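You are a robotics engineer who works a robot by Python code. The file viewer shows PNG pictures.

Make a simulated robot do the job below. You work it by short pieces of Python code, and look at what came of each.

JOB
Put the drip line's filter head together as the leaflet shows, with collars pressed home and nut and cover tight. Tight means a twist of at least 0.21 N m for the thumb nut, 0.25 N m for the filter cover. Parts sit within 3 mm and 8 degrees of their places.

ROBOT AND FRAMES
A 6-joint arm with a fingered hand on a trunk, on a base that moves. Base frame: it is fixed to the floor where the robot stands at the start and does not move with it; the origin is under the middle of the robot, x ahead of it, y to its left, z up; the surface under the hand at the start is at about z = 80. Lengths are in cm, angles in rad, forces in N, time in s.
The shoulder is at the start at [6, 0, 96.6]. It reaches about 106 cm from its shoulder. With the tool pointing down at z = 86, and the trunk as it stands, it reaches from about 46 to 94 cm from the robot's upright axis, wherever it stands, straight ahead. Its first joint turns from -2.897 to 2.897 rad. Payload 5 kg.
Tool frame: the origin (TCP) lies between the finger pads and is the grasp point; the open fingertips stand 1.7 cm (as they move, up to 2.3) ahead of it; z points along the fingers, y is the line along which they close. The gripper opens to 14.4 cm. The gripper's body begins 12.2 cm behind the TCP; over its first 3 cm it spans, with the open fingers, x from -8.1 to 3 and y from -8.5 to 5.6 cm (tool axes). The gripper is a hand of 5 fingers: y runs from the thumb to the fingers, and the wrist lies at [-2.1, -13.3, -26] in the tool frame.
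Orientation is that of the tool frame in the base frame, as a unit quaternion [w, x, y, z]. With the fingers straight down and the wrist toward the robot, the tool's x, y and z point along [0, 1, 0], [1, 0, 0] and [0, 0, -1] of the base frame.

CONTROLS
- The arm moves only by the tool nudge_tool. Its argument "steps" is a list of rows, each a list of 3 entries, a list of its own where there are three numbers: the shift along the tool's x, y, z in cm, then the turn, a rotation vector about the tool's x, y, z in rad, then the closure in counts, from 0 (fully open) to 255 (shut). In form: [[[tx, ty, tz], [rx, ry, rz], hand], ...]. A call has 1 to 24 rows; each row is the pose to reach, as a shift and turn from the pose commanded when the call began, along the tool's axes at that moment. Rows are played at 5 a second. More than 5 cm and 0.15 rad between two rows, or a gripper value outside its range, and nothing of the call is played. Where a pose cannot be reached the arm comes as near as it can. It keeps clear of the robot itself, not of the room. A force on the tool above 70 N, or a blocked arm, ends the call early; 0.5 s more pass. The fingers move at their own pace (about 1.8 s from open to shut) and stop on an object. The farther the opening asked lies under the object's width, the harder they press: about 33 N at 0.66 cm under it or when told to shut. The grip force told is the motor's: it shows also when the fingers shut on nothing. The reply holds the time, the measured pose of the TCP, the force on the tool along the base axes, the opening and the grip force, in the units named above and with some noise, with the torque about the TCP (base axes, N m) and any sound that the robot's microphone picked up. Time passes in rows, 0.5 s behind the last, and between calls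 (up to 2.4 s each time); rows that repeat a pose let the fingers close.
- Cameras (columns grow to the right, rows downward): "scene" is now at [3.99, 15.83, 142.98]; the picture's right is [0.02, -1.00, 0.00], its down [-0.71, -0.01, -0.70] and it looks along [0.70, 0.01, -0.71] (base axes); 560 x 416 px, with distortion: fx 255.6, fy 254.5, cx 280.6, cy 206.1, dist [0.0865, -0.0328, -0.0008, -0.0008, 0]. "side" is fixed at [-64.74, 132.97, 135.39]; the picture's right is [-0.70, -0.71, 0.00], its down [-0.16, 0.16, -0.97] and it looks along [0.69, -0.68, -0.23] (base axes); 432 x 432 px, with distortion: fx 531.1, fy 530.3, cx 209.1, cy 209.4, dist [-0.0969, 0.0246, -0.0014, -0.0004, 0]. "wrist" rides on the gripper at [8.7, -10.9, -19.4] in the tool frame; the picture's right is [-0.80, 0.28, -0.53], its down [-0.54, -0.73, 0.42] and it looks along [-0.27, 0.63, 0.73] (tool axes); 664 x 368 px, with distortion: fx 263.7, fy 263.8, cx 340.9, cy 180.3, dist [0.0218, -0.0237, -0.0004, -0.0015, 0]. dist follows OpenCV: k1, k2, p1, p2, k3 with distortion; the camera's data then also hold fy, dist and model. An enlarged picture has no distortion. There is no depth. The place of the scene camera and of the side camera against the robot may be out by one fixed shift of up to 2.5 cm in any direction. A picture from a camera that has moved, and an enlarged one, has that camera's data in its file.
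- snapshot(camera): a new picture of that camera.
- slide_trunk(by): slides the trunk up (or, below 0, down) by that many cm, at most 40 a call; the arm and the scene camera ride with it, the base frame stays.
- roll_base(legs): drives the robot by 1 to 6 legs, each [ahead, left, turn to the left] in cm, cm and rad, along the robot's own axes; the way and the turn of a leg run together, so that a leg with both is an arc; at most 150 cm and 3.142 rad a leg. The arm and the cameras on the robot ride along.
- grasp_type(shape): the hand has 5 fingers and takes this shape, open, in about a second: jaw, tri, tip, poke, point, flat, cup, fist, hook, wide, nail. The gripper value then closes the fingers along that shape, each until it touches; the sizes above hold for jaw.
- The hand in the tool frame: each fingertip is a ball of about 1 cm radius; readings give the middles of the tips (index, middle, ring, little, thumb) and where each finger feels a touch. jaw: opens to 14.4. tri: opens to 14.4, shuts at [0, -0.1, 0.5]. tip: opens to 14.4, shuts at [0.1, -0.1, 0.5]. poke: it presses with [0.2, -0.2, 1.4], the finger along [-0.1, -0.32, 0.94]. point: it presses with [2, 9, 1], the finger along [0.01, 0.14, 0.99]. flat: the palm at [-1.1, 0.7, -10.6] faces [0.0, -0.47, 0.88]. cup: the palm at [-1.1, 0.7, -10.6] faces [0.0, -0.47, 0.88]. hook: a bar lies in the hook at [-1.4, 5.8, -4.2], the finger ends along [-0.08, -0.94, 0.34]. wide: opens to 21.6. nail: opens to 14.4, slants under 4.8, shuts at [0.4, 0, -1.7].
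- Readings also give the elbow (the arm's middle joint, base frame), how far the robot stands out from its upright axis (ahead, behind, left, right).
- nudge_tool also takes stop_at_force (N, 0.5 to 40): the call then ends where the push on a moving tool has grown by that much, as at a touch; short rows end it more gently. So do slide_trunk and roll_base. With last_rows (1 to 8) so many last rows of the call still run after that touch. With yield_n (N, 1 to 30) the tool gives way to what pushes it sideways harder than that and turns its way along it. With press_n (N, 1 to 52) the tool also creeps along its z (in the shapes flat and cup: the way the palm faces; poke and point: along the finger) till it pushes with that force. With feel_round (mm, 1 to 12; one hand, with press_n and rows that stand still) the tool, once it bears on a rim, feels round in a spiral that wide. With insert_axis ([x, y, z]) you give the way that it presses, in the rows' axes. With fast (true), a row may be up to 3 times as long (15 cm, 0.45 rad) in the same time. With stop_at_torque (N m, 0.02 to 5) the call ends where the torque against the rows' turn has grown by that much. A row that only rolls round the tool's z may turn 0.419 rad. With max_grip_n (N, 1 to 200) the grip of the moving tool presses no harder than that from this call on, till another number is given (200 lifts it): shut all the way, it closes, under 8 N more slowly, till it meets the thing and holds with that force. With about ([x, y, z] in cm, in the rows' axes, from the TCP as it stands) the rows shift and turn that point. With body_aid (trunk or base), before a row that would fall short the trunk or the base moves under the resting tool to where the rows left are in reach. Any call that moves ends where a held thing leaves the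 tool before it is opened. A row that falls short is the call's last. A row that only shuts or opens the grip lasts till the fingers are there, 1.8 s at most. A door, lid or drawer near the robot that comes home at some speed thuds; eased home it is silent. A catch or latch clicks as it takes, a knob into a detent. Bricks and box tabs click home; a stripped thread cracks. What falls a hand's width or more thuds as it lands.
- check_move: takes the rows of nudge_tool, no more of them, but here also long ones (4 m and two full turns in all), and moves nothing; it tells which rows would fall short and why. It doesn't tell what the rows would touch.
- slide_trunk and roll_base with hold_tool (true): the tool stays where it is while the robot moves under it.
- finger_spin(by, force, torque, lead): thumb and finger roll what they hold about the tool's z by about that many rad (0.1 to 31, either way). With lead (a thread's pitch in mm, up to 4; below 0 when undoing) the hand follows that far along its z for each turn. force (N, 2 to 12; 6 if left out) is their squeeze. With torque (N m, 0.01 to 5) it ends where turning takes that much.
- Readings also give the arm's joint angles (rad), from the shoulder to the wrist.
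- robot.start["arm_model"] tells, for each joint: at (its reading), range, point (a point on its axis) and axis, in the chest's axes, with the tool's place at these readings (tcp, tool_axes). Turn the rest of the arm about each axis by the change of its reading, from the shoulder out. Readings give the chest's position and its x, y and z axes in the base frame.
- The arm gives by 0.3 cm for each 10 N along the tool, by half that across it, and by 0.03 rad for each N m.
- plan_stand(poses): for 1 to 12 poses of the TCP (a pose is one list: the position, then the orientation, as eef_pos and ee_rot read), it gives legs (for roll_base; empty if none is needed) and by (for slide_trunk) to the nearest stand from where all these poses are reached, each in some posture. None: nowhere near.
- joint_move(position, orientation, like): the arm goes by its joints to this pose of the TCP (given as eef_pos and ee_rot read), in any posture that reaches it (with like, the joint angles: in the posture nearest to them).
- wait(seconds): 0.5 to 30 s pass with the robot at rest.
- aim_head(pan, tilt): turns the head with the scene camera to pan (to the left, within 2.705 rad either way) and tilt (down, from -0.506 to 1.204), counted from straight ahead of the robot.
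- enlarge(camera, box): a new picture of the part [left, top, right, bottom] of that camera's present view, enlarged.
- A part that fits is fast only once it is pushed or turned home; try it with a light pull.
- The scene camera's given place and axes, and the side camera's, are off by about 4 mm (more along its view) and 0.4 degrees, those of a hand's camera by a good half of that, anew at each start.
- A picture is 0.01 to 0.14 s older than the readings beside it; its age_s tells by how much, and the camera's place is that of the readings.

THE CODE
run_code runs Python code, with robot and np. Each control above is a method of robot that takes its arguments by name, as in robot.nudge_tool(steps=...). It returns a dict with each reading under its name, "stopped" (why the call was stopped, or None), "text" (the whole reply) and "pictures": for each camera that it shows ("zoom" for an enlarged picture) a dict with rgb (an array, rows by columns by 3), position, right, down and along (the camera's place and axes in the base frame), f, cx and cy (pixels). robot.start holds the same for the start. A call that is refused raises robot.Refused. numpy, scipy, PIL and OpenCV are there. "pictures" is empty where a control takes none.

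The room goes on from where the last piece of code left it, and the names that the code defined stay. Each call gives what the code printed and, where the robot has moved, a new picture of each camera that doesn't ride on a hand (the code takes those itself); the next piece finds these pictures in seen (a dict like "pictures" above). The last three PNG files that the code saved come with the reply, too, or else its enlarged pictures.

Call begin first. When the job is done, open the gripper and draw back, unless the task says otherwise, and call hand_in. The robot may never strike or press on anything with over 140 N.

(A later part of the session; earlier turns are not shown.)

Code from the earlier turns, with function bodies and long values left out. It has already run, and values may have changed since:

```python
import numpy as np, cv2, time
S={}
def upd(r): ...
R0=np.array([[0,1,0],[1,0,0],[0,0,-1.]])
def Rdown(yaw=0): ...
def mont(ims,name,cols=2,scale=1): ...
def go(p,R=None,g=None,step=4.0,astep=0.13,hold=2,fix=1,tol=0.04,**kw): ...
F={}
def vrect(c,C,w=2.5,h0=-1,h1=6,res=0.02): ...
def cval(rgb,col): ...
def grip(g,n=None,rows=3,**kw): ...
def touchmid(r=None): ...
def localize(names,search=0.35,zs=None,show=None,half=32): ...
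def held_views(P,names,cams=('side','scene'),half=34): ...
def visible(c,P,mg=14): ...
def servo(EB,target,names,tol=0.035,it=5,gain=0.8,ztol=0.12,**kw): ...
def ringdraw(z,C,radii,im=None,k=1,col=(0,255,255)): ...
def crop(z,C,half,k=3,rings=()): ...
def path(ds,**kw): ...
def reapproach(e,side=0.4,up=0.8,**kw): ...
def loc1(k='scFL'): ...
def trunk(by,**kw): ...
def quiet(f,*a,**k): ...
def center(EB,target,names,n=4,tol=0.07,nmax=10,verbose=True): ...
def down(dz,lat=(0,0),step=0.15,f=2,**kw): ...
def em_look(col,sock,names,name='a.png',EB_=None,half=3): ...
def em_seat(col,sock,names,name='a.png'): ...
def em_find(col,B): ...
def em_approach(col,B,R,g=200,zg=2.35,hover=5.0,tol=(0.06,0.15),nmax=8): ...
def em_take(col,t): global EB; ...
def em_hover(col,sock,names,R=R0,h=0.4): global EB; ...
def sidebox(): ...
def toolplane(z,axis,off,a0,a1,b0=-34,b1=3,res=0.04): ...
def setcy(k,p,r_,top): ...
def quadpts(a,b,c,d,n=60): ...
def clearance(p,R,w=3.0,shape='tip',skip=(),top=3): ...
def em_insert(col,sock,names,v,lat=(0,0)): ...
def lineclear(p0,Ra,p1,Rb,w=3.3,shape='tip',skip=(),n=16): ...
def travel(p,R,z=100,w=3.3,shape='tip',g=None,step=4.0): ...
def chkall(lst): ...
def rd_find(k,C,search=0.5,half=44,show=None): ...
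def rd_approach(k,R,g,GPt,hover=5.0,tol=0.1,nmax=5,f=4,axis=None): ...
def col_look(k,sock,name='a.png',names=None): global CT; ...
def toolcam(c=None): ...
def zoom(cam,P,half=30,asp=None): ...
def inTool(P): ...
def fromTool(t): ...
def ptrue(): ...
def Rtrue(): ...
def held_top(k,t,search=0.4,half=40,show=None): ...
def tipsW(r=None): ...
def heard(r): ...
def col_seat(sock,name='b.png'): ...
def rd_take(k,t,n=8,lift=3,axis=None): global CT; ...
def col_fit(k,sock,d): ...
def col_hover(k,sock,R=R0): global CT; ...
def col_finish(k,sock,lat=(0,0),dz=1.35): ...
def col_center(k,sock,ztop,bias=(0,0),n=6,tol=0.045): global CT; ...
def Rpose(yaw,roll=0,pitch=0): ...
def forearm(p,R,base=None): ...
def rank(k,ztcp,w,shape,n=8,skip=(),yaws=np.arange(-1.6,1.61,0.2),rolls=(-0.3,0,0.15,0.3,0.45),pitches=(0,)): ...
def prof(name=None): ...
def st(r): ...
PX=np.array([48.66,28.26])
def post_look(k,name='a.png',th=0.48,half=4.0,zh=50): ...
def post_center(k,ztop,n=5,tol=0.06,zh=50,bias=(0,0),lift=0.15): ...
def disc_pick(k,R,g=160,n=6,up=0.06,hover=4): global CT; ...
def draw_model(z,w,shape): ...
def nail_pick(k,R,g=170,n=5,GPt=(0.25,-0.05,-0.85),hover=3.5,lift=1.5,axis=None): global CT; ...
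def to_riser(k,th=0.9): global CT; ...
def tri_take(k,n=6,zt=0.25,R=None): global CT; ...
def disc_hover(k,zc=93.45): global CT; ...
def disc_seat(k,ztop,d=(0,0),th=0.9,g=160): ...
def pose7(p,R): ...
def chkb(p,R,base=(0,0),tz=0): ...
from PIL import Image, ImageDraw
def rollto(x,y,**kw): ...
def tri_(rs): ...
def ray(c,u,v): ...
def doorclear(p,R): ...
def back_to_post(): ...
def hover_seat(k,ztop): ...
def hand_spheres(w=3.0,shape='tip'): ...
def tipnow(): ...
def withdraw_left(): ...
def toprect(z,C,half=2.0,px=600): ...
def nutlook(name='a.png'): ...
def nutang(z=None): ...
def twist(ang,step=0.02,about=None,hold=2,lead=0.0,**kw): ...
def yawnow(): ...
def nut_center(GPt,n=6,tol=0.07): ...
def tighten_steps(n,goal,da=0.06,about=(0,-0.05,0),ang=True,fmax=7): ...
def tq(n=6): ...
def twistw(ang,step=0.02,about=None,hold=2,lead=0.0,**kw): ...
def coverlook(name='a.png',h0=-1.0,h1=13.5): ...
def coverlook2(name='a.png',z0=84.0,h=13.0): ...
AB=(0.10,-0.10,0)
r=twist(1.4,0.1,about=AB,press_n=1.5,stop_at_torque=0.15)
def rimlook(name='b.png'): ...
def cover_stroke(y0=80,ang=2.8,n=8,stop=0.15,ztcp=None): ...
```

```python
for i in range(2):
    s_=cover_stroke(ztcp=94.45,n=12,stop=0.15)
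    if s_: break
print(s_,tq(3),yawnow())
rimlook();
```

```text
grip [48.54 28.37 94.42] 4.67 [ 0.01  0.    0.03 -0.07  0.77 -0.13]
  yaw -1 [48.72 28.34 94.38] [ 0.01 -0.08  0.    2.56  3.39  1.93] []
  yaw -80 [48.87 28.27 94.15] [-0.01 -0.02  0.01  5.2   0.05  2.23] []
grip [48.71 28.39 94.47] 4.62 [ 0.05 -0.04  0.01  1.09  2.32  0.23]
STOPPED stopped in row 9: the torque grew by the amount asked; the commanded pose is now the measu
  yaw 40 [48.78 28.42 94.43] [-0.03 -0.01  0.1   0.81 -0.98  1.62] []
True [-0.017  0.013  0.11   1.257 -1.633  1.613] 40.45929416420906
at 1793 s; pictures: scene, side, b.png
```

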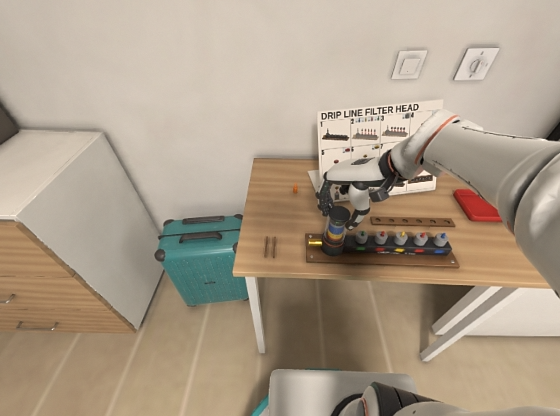

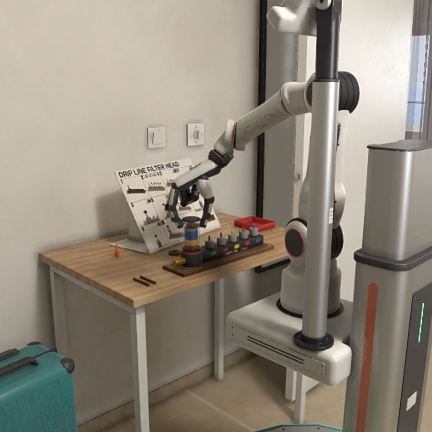

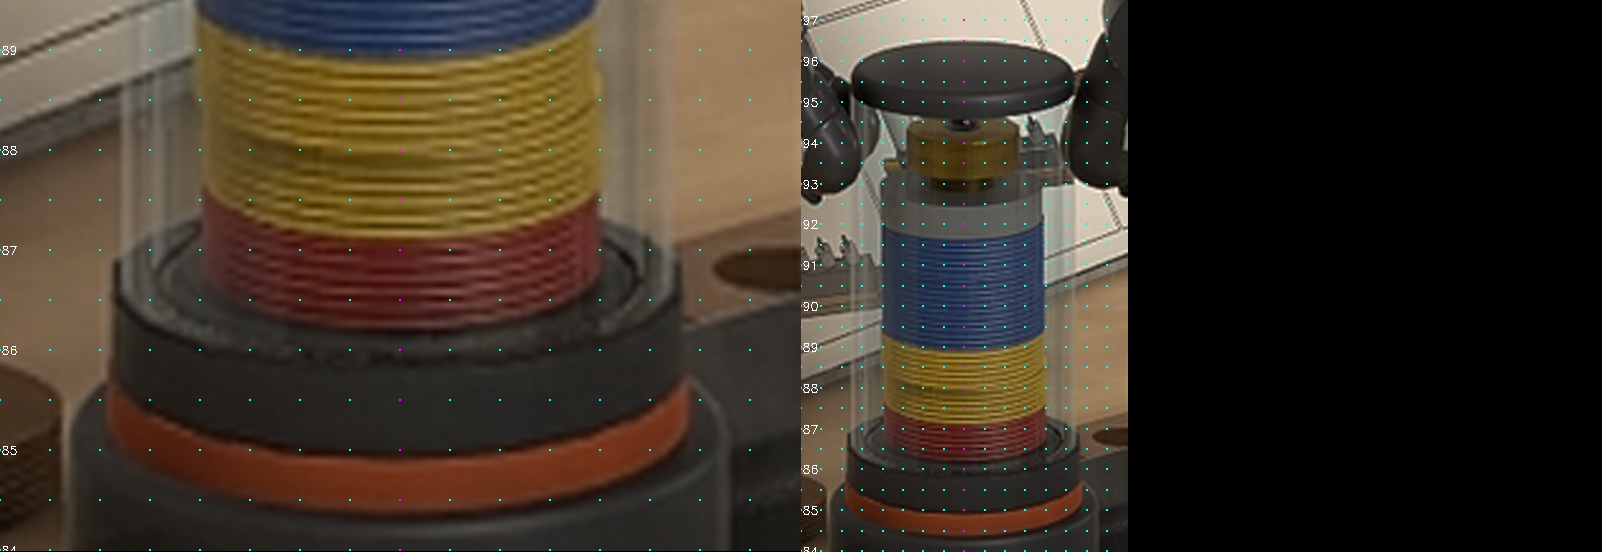

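```python
r=grip(255,18,rows=4); print(tq(2))
for i in range(16):
    r=twist(0.05,0.025,about=(0.05,-0.08,0),stop_at_torque=0.2,hold=1); t0=r['ft_torque'][2]; T=tq(3)
    print(round(yawnow(),1),'first',t0,'T',T,S['r']['grasp_force'],[S['r']['touch'][j] for j in (0,1,4)],heard(r))
    if T[2]>0.35 or r['stopped'] or np.linalg.norm(T[3:])>9: break
    if np.linalg.norm(T[3:5])>3: r=path([[T[3]*0.02,T[4]*0.02,0]]*3)
rimlook();
```

```text
[-0.045  0.04   0.14   0.84  -1.82   1.6  ]
37.9 first 0.27 T [ 0.037 -0.05   0.327  2.073 -1.413  1.303] 17.8 [[0.95, 2.49, 0.61], [-0.87, 2.47, 0.6], [-0.1, -2.81, 0.37]] []
35.6 first 0.47 T [ 0.017 -0.037  0.427  1.787 -1.877  0.98 ] 18.2 [[0.95, 2.5, 0.66], [-0.88, 2.43, 0.57], [0.08, -2.79, 0.38]] []
at 1800 s; pictures: scene, side, b.png
```

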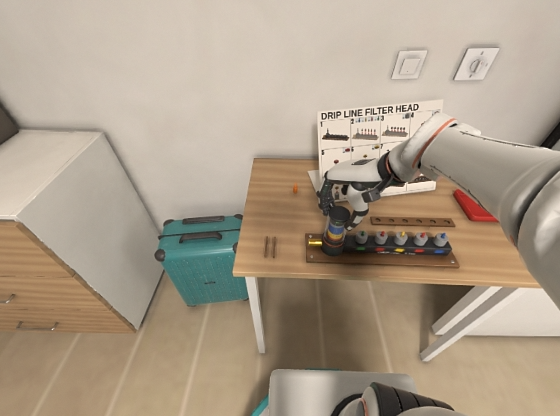

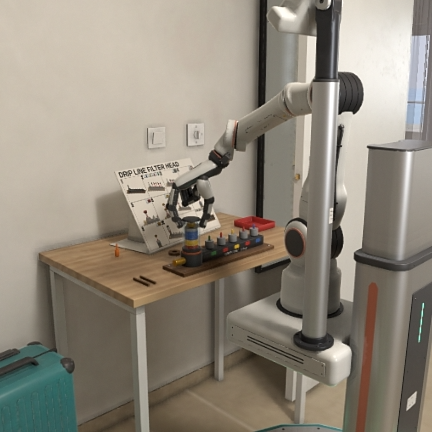

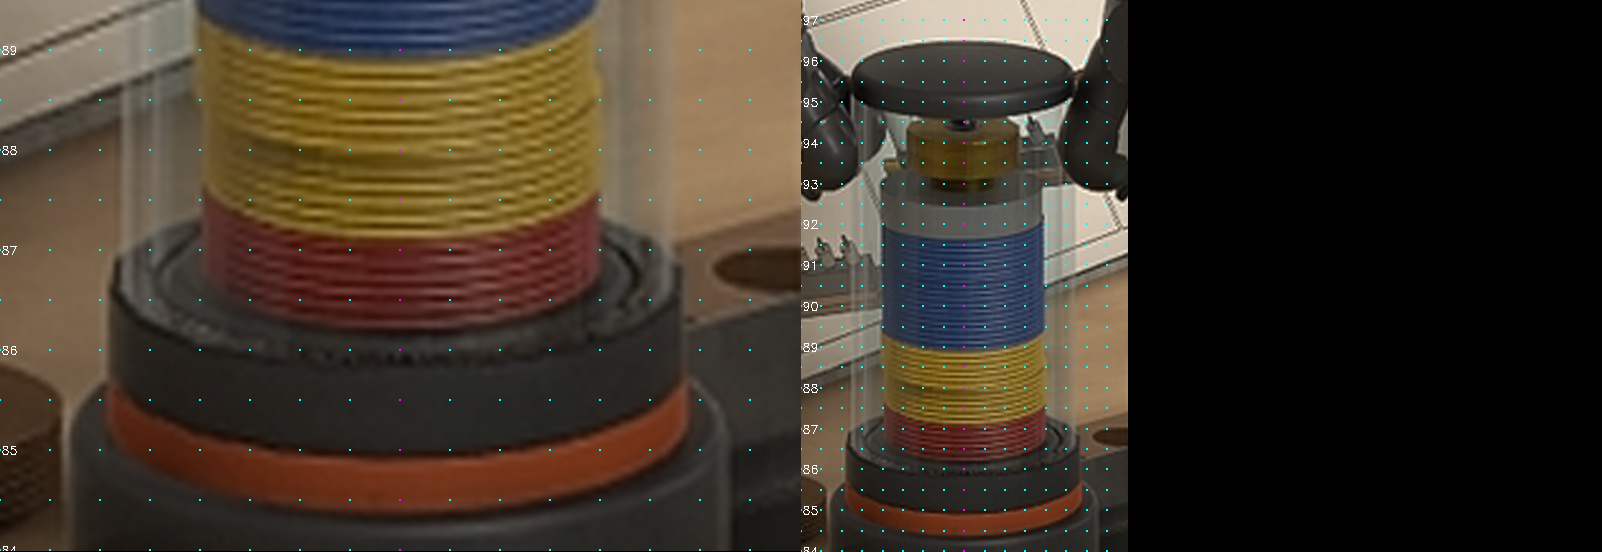

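```python
def rimpic(): return vrect(zoom('side',[*PX,86],36),[*PX,84.3],3.3,0,3.2,0.007)
r=upd(robot.wait(seconds=4)); print(tq(4),heard(r)); p1=rimpic()
r=grip(118,rows=5); print(heard(r),tq(2)); p2=rimpic()
r=grip(255,18,rows=7); print(tq(2))
for i in range(8):
    r=twist(0.03,0.015,about=(0.05,-0.08,0),stop_at_torque=0.2,hold=1); T=tq(3)
    print(round(yawnow(),1),'T',T,heard(r))
    if T[2]>0.36 or r['stopped'] or np.linalg.norm(T[3:])>9: break
p3=rimpic(); mont([p1,p2,p3],'b.png',1)
```

```text
[ 0.022 -0.068  0.46   2.015 -2.138  1.16 ] []
[] [ 0.005 -0.005  0.015 -0.14   0.185  0.05 ]
[ 0.025 -0.04   0.07   1.68   2.135 -0.01 ]
33.3 T [ 0.033 -0.007  0.183 -0.16   2.28   1.407] []
31.6 T [ 0.02   0.007  0.373 -0.98   1.75   1.53 ] []
at 1817 s; pictures: scene, side, b.png
```

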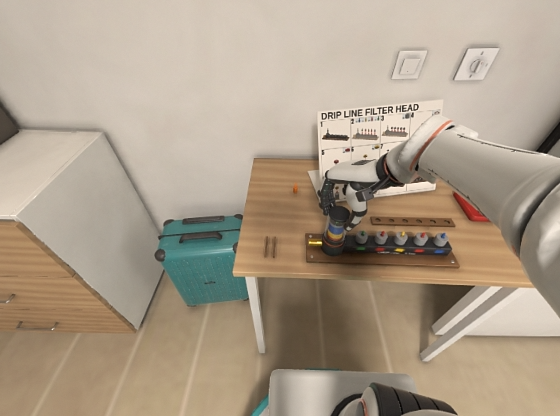

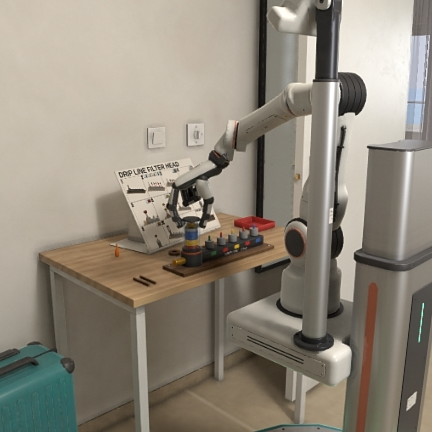

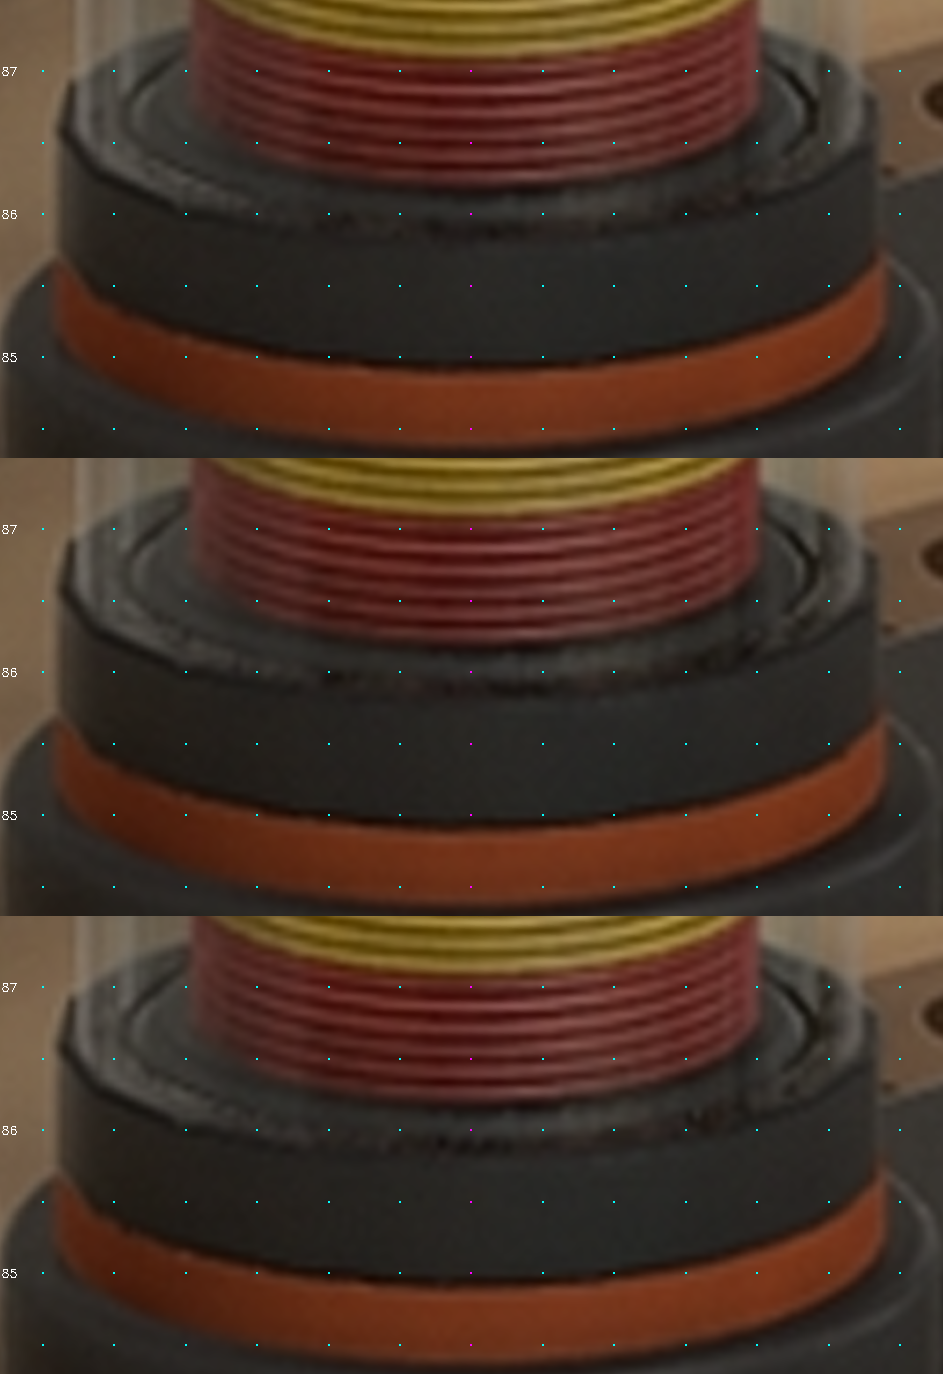

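```python
r=grip(90,rows=6); print(heard(r))
r=go([*S['p'][:2],103],fix=0,step=1.5,stop_at_force=4); st(r)
setcy('cover',PX,2.9,95.9)
r=go([52,-6,108],R0,g=0,fix=0,step=3); st(r); print(doorclear(S['p'],S['R']))
BL=np.array([67.6,29.65,80.2]);BR=np.array([75.35,-11.8,80.2]);TL=np.array([82.2,32.45,106.8])
z1=robot.enlarge(camera='scene',box=[290,205,470,285])['pictures']['zoom']
z2=zoom('side',[48.5,13,87],62)
z3=robot.enlarge(camera='scene',box=[305,98,450,208])['pictures']['zoom']
Image.fromarray(z1['rgb']).resize((z1['rgb'].shape[1]*2,z1['rgb'].shape[0]*2),Image.LANCZOS).save('a.png')
Image.fromarray(z2['rgb']).resize((864,864),Image.LANCZOS).save('b.png')
Image.fromarray(z3['rgb']).resize((z3['rgb'].shape[1]*2,z3['rgb'].shape[0]*2),Image.LANCZOS).save('c.png')
```

```text
[]
90 [ 48.85  28.43 103.14] 9.44 0.2 [0.03, 0.24, -0.25] None [1.2, 5.75, 0.48] [-0.04, -5.77, 0.48]
0 [ 52.14  -5.98 107.78] 13.8 0.0 [-0.16, -0.55, 0.23] None [1.24, 8.11, 0.45] [-0.03, -8.24, 0.33]
30.9
at 1827 s; pictures: scene, side, a.png, b.png, c.png
```

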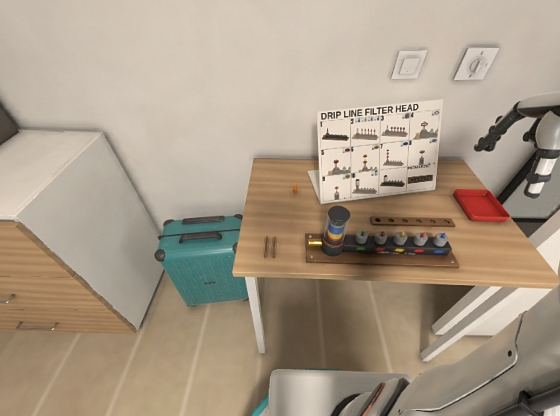

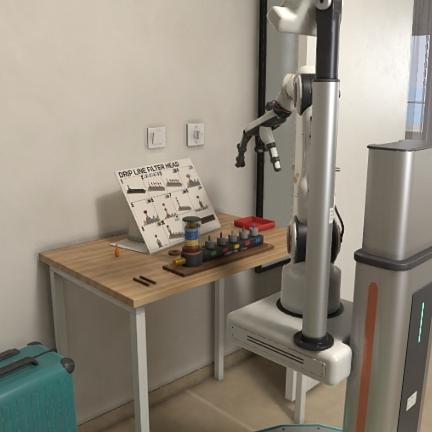

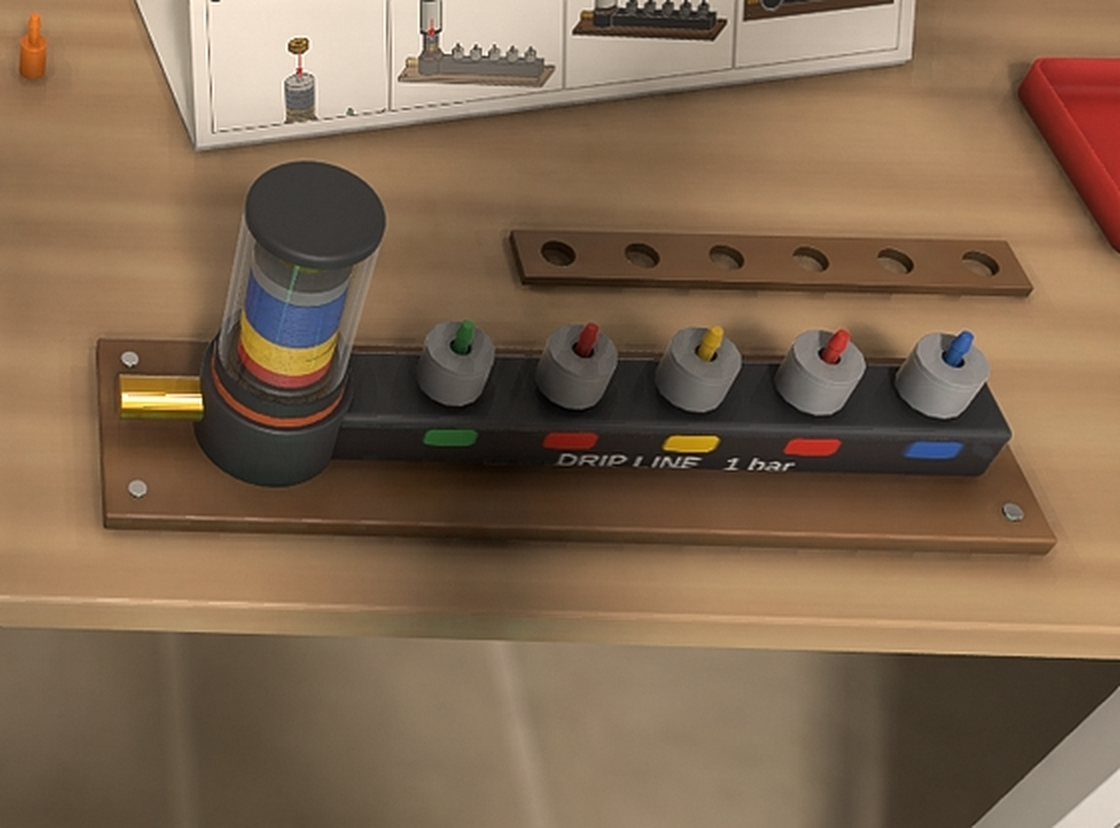

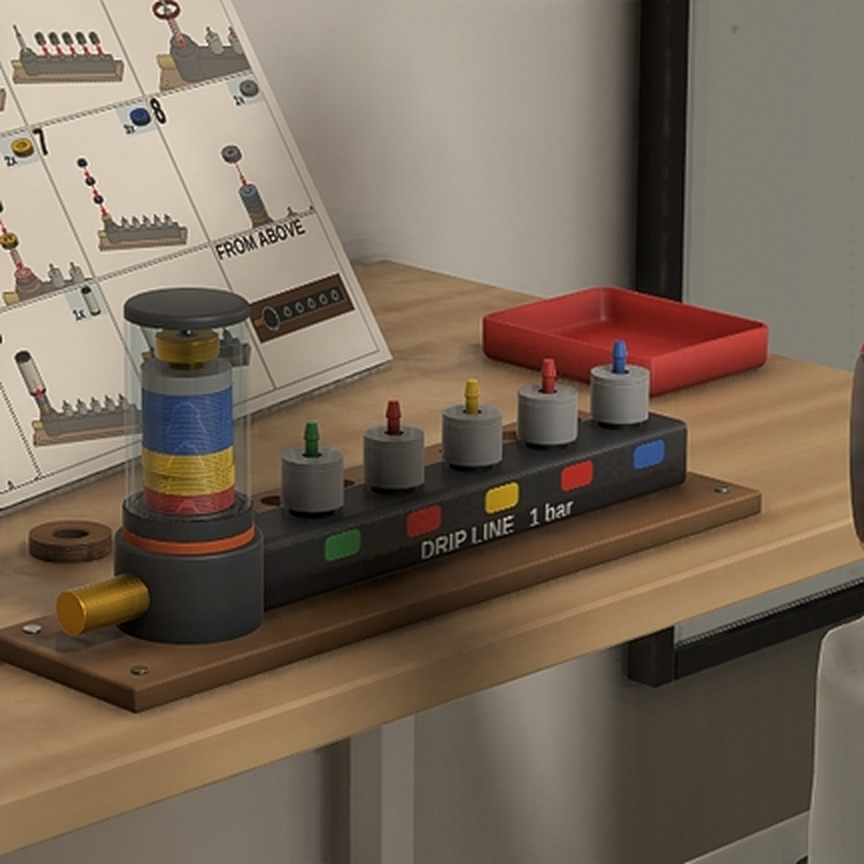

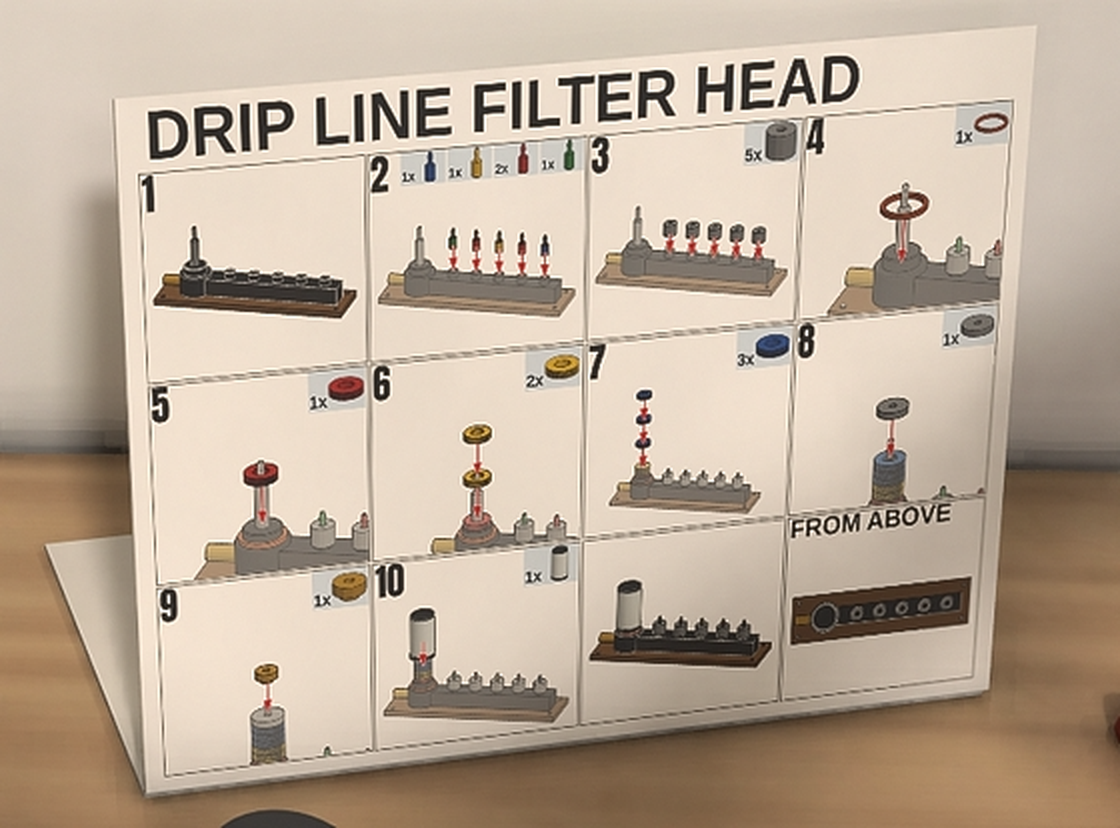

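```python
a0=robot.start['pictures']['side']['rgb']; a1=robot.snapshot(camera='side')['pictures']['side']['rgb']
box=(30,110,300,320)
def cr(a): return cv2.resize(a[box[1]:box[3],box[0]:box[2]],None,fx=3,fy=3,interpolation=cv2.INTER_CUBIC)
Image.fromarray(np.hstack([cr(a0),cr(a1)])).save('a.png')
mont([vrect(zoom('side',F[c]['C'],36),[*F[c]['C'][:2],84],2.0,0,5.5,0.013) for c in ('c1','c2','c3','c4','c5')],'b.png',5)
```

```text
at 1827 s; pictures: a.png, b.png
```

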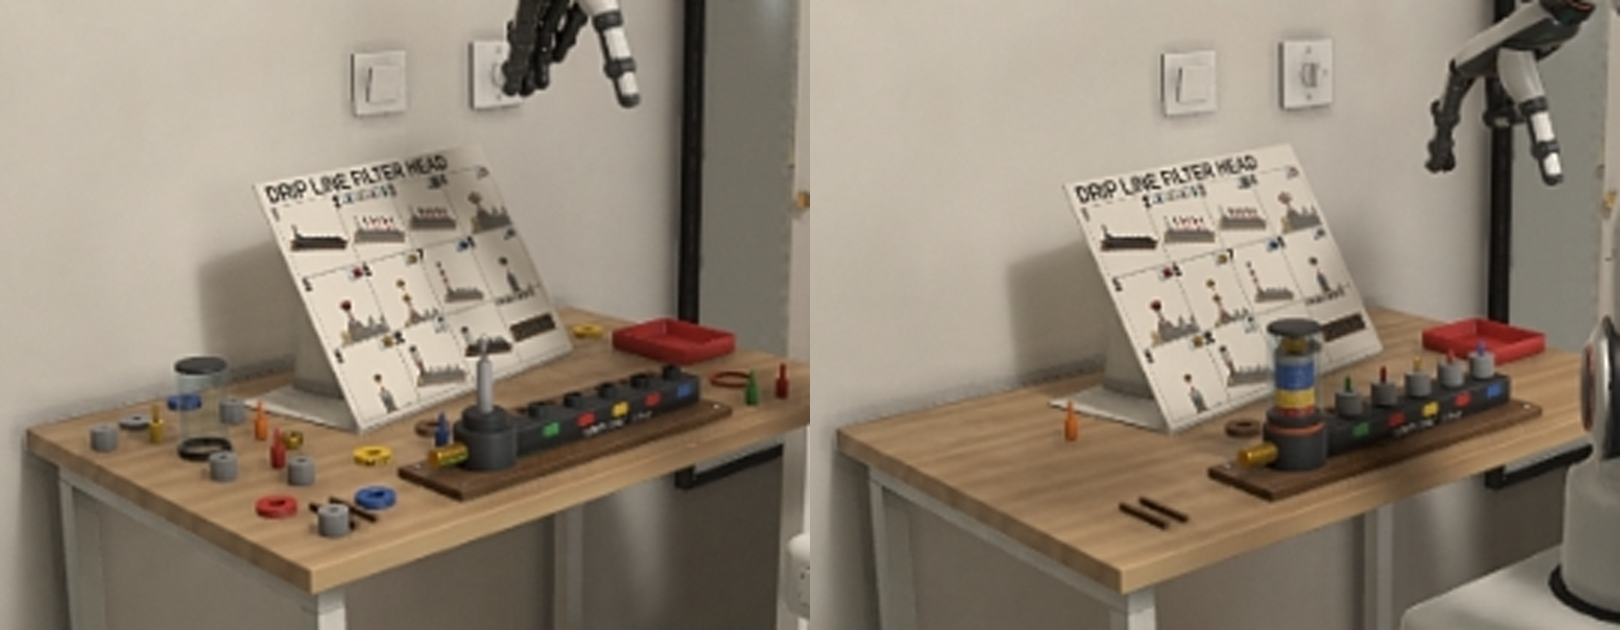

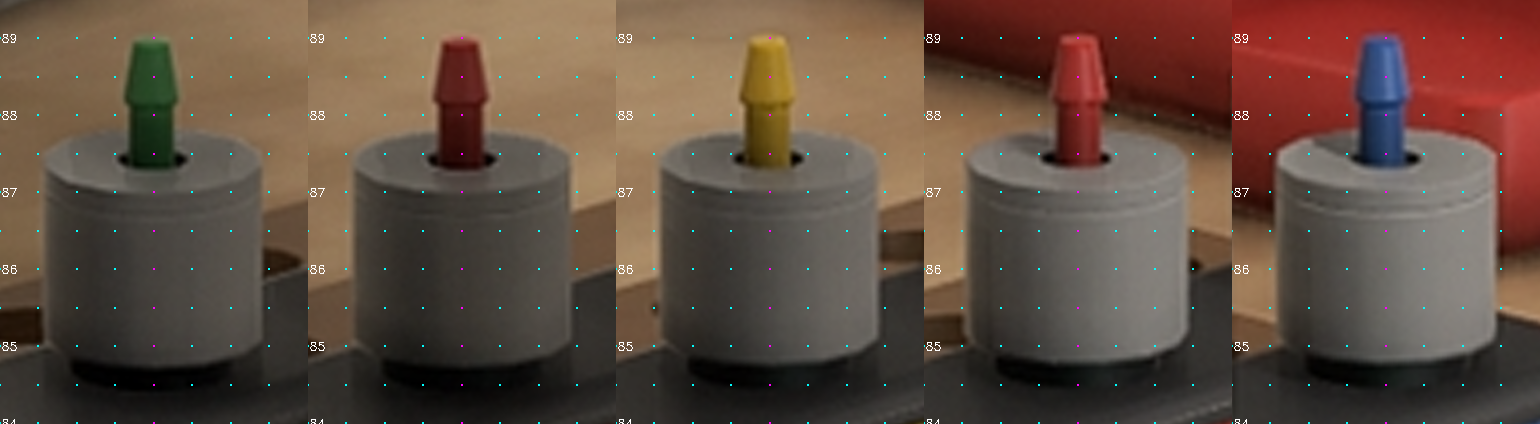

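Request:
hand_in()

```text
Handed in.
```

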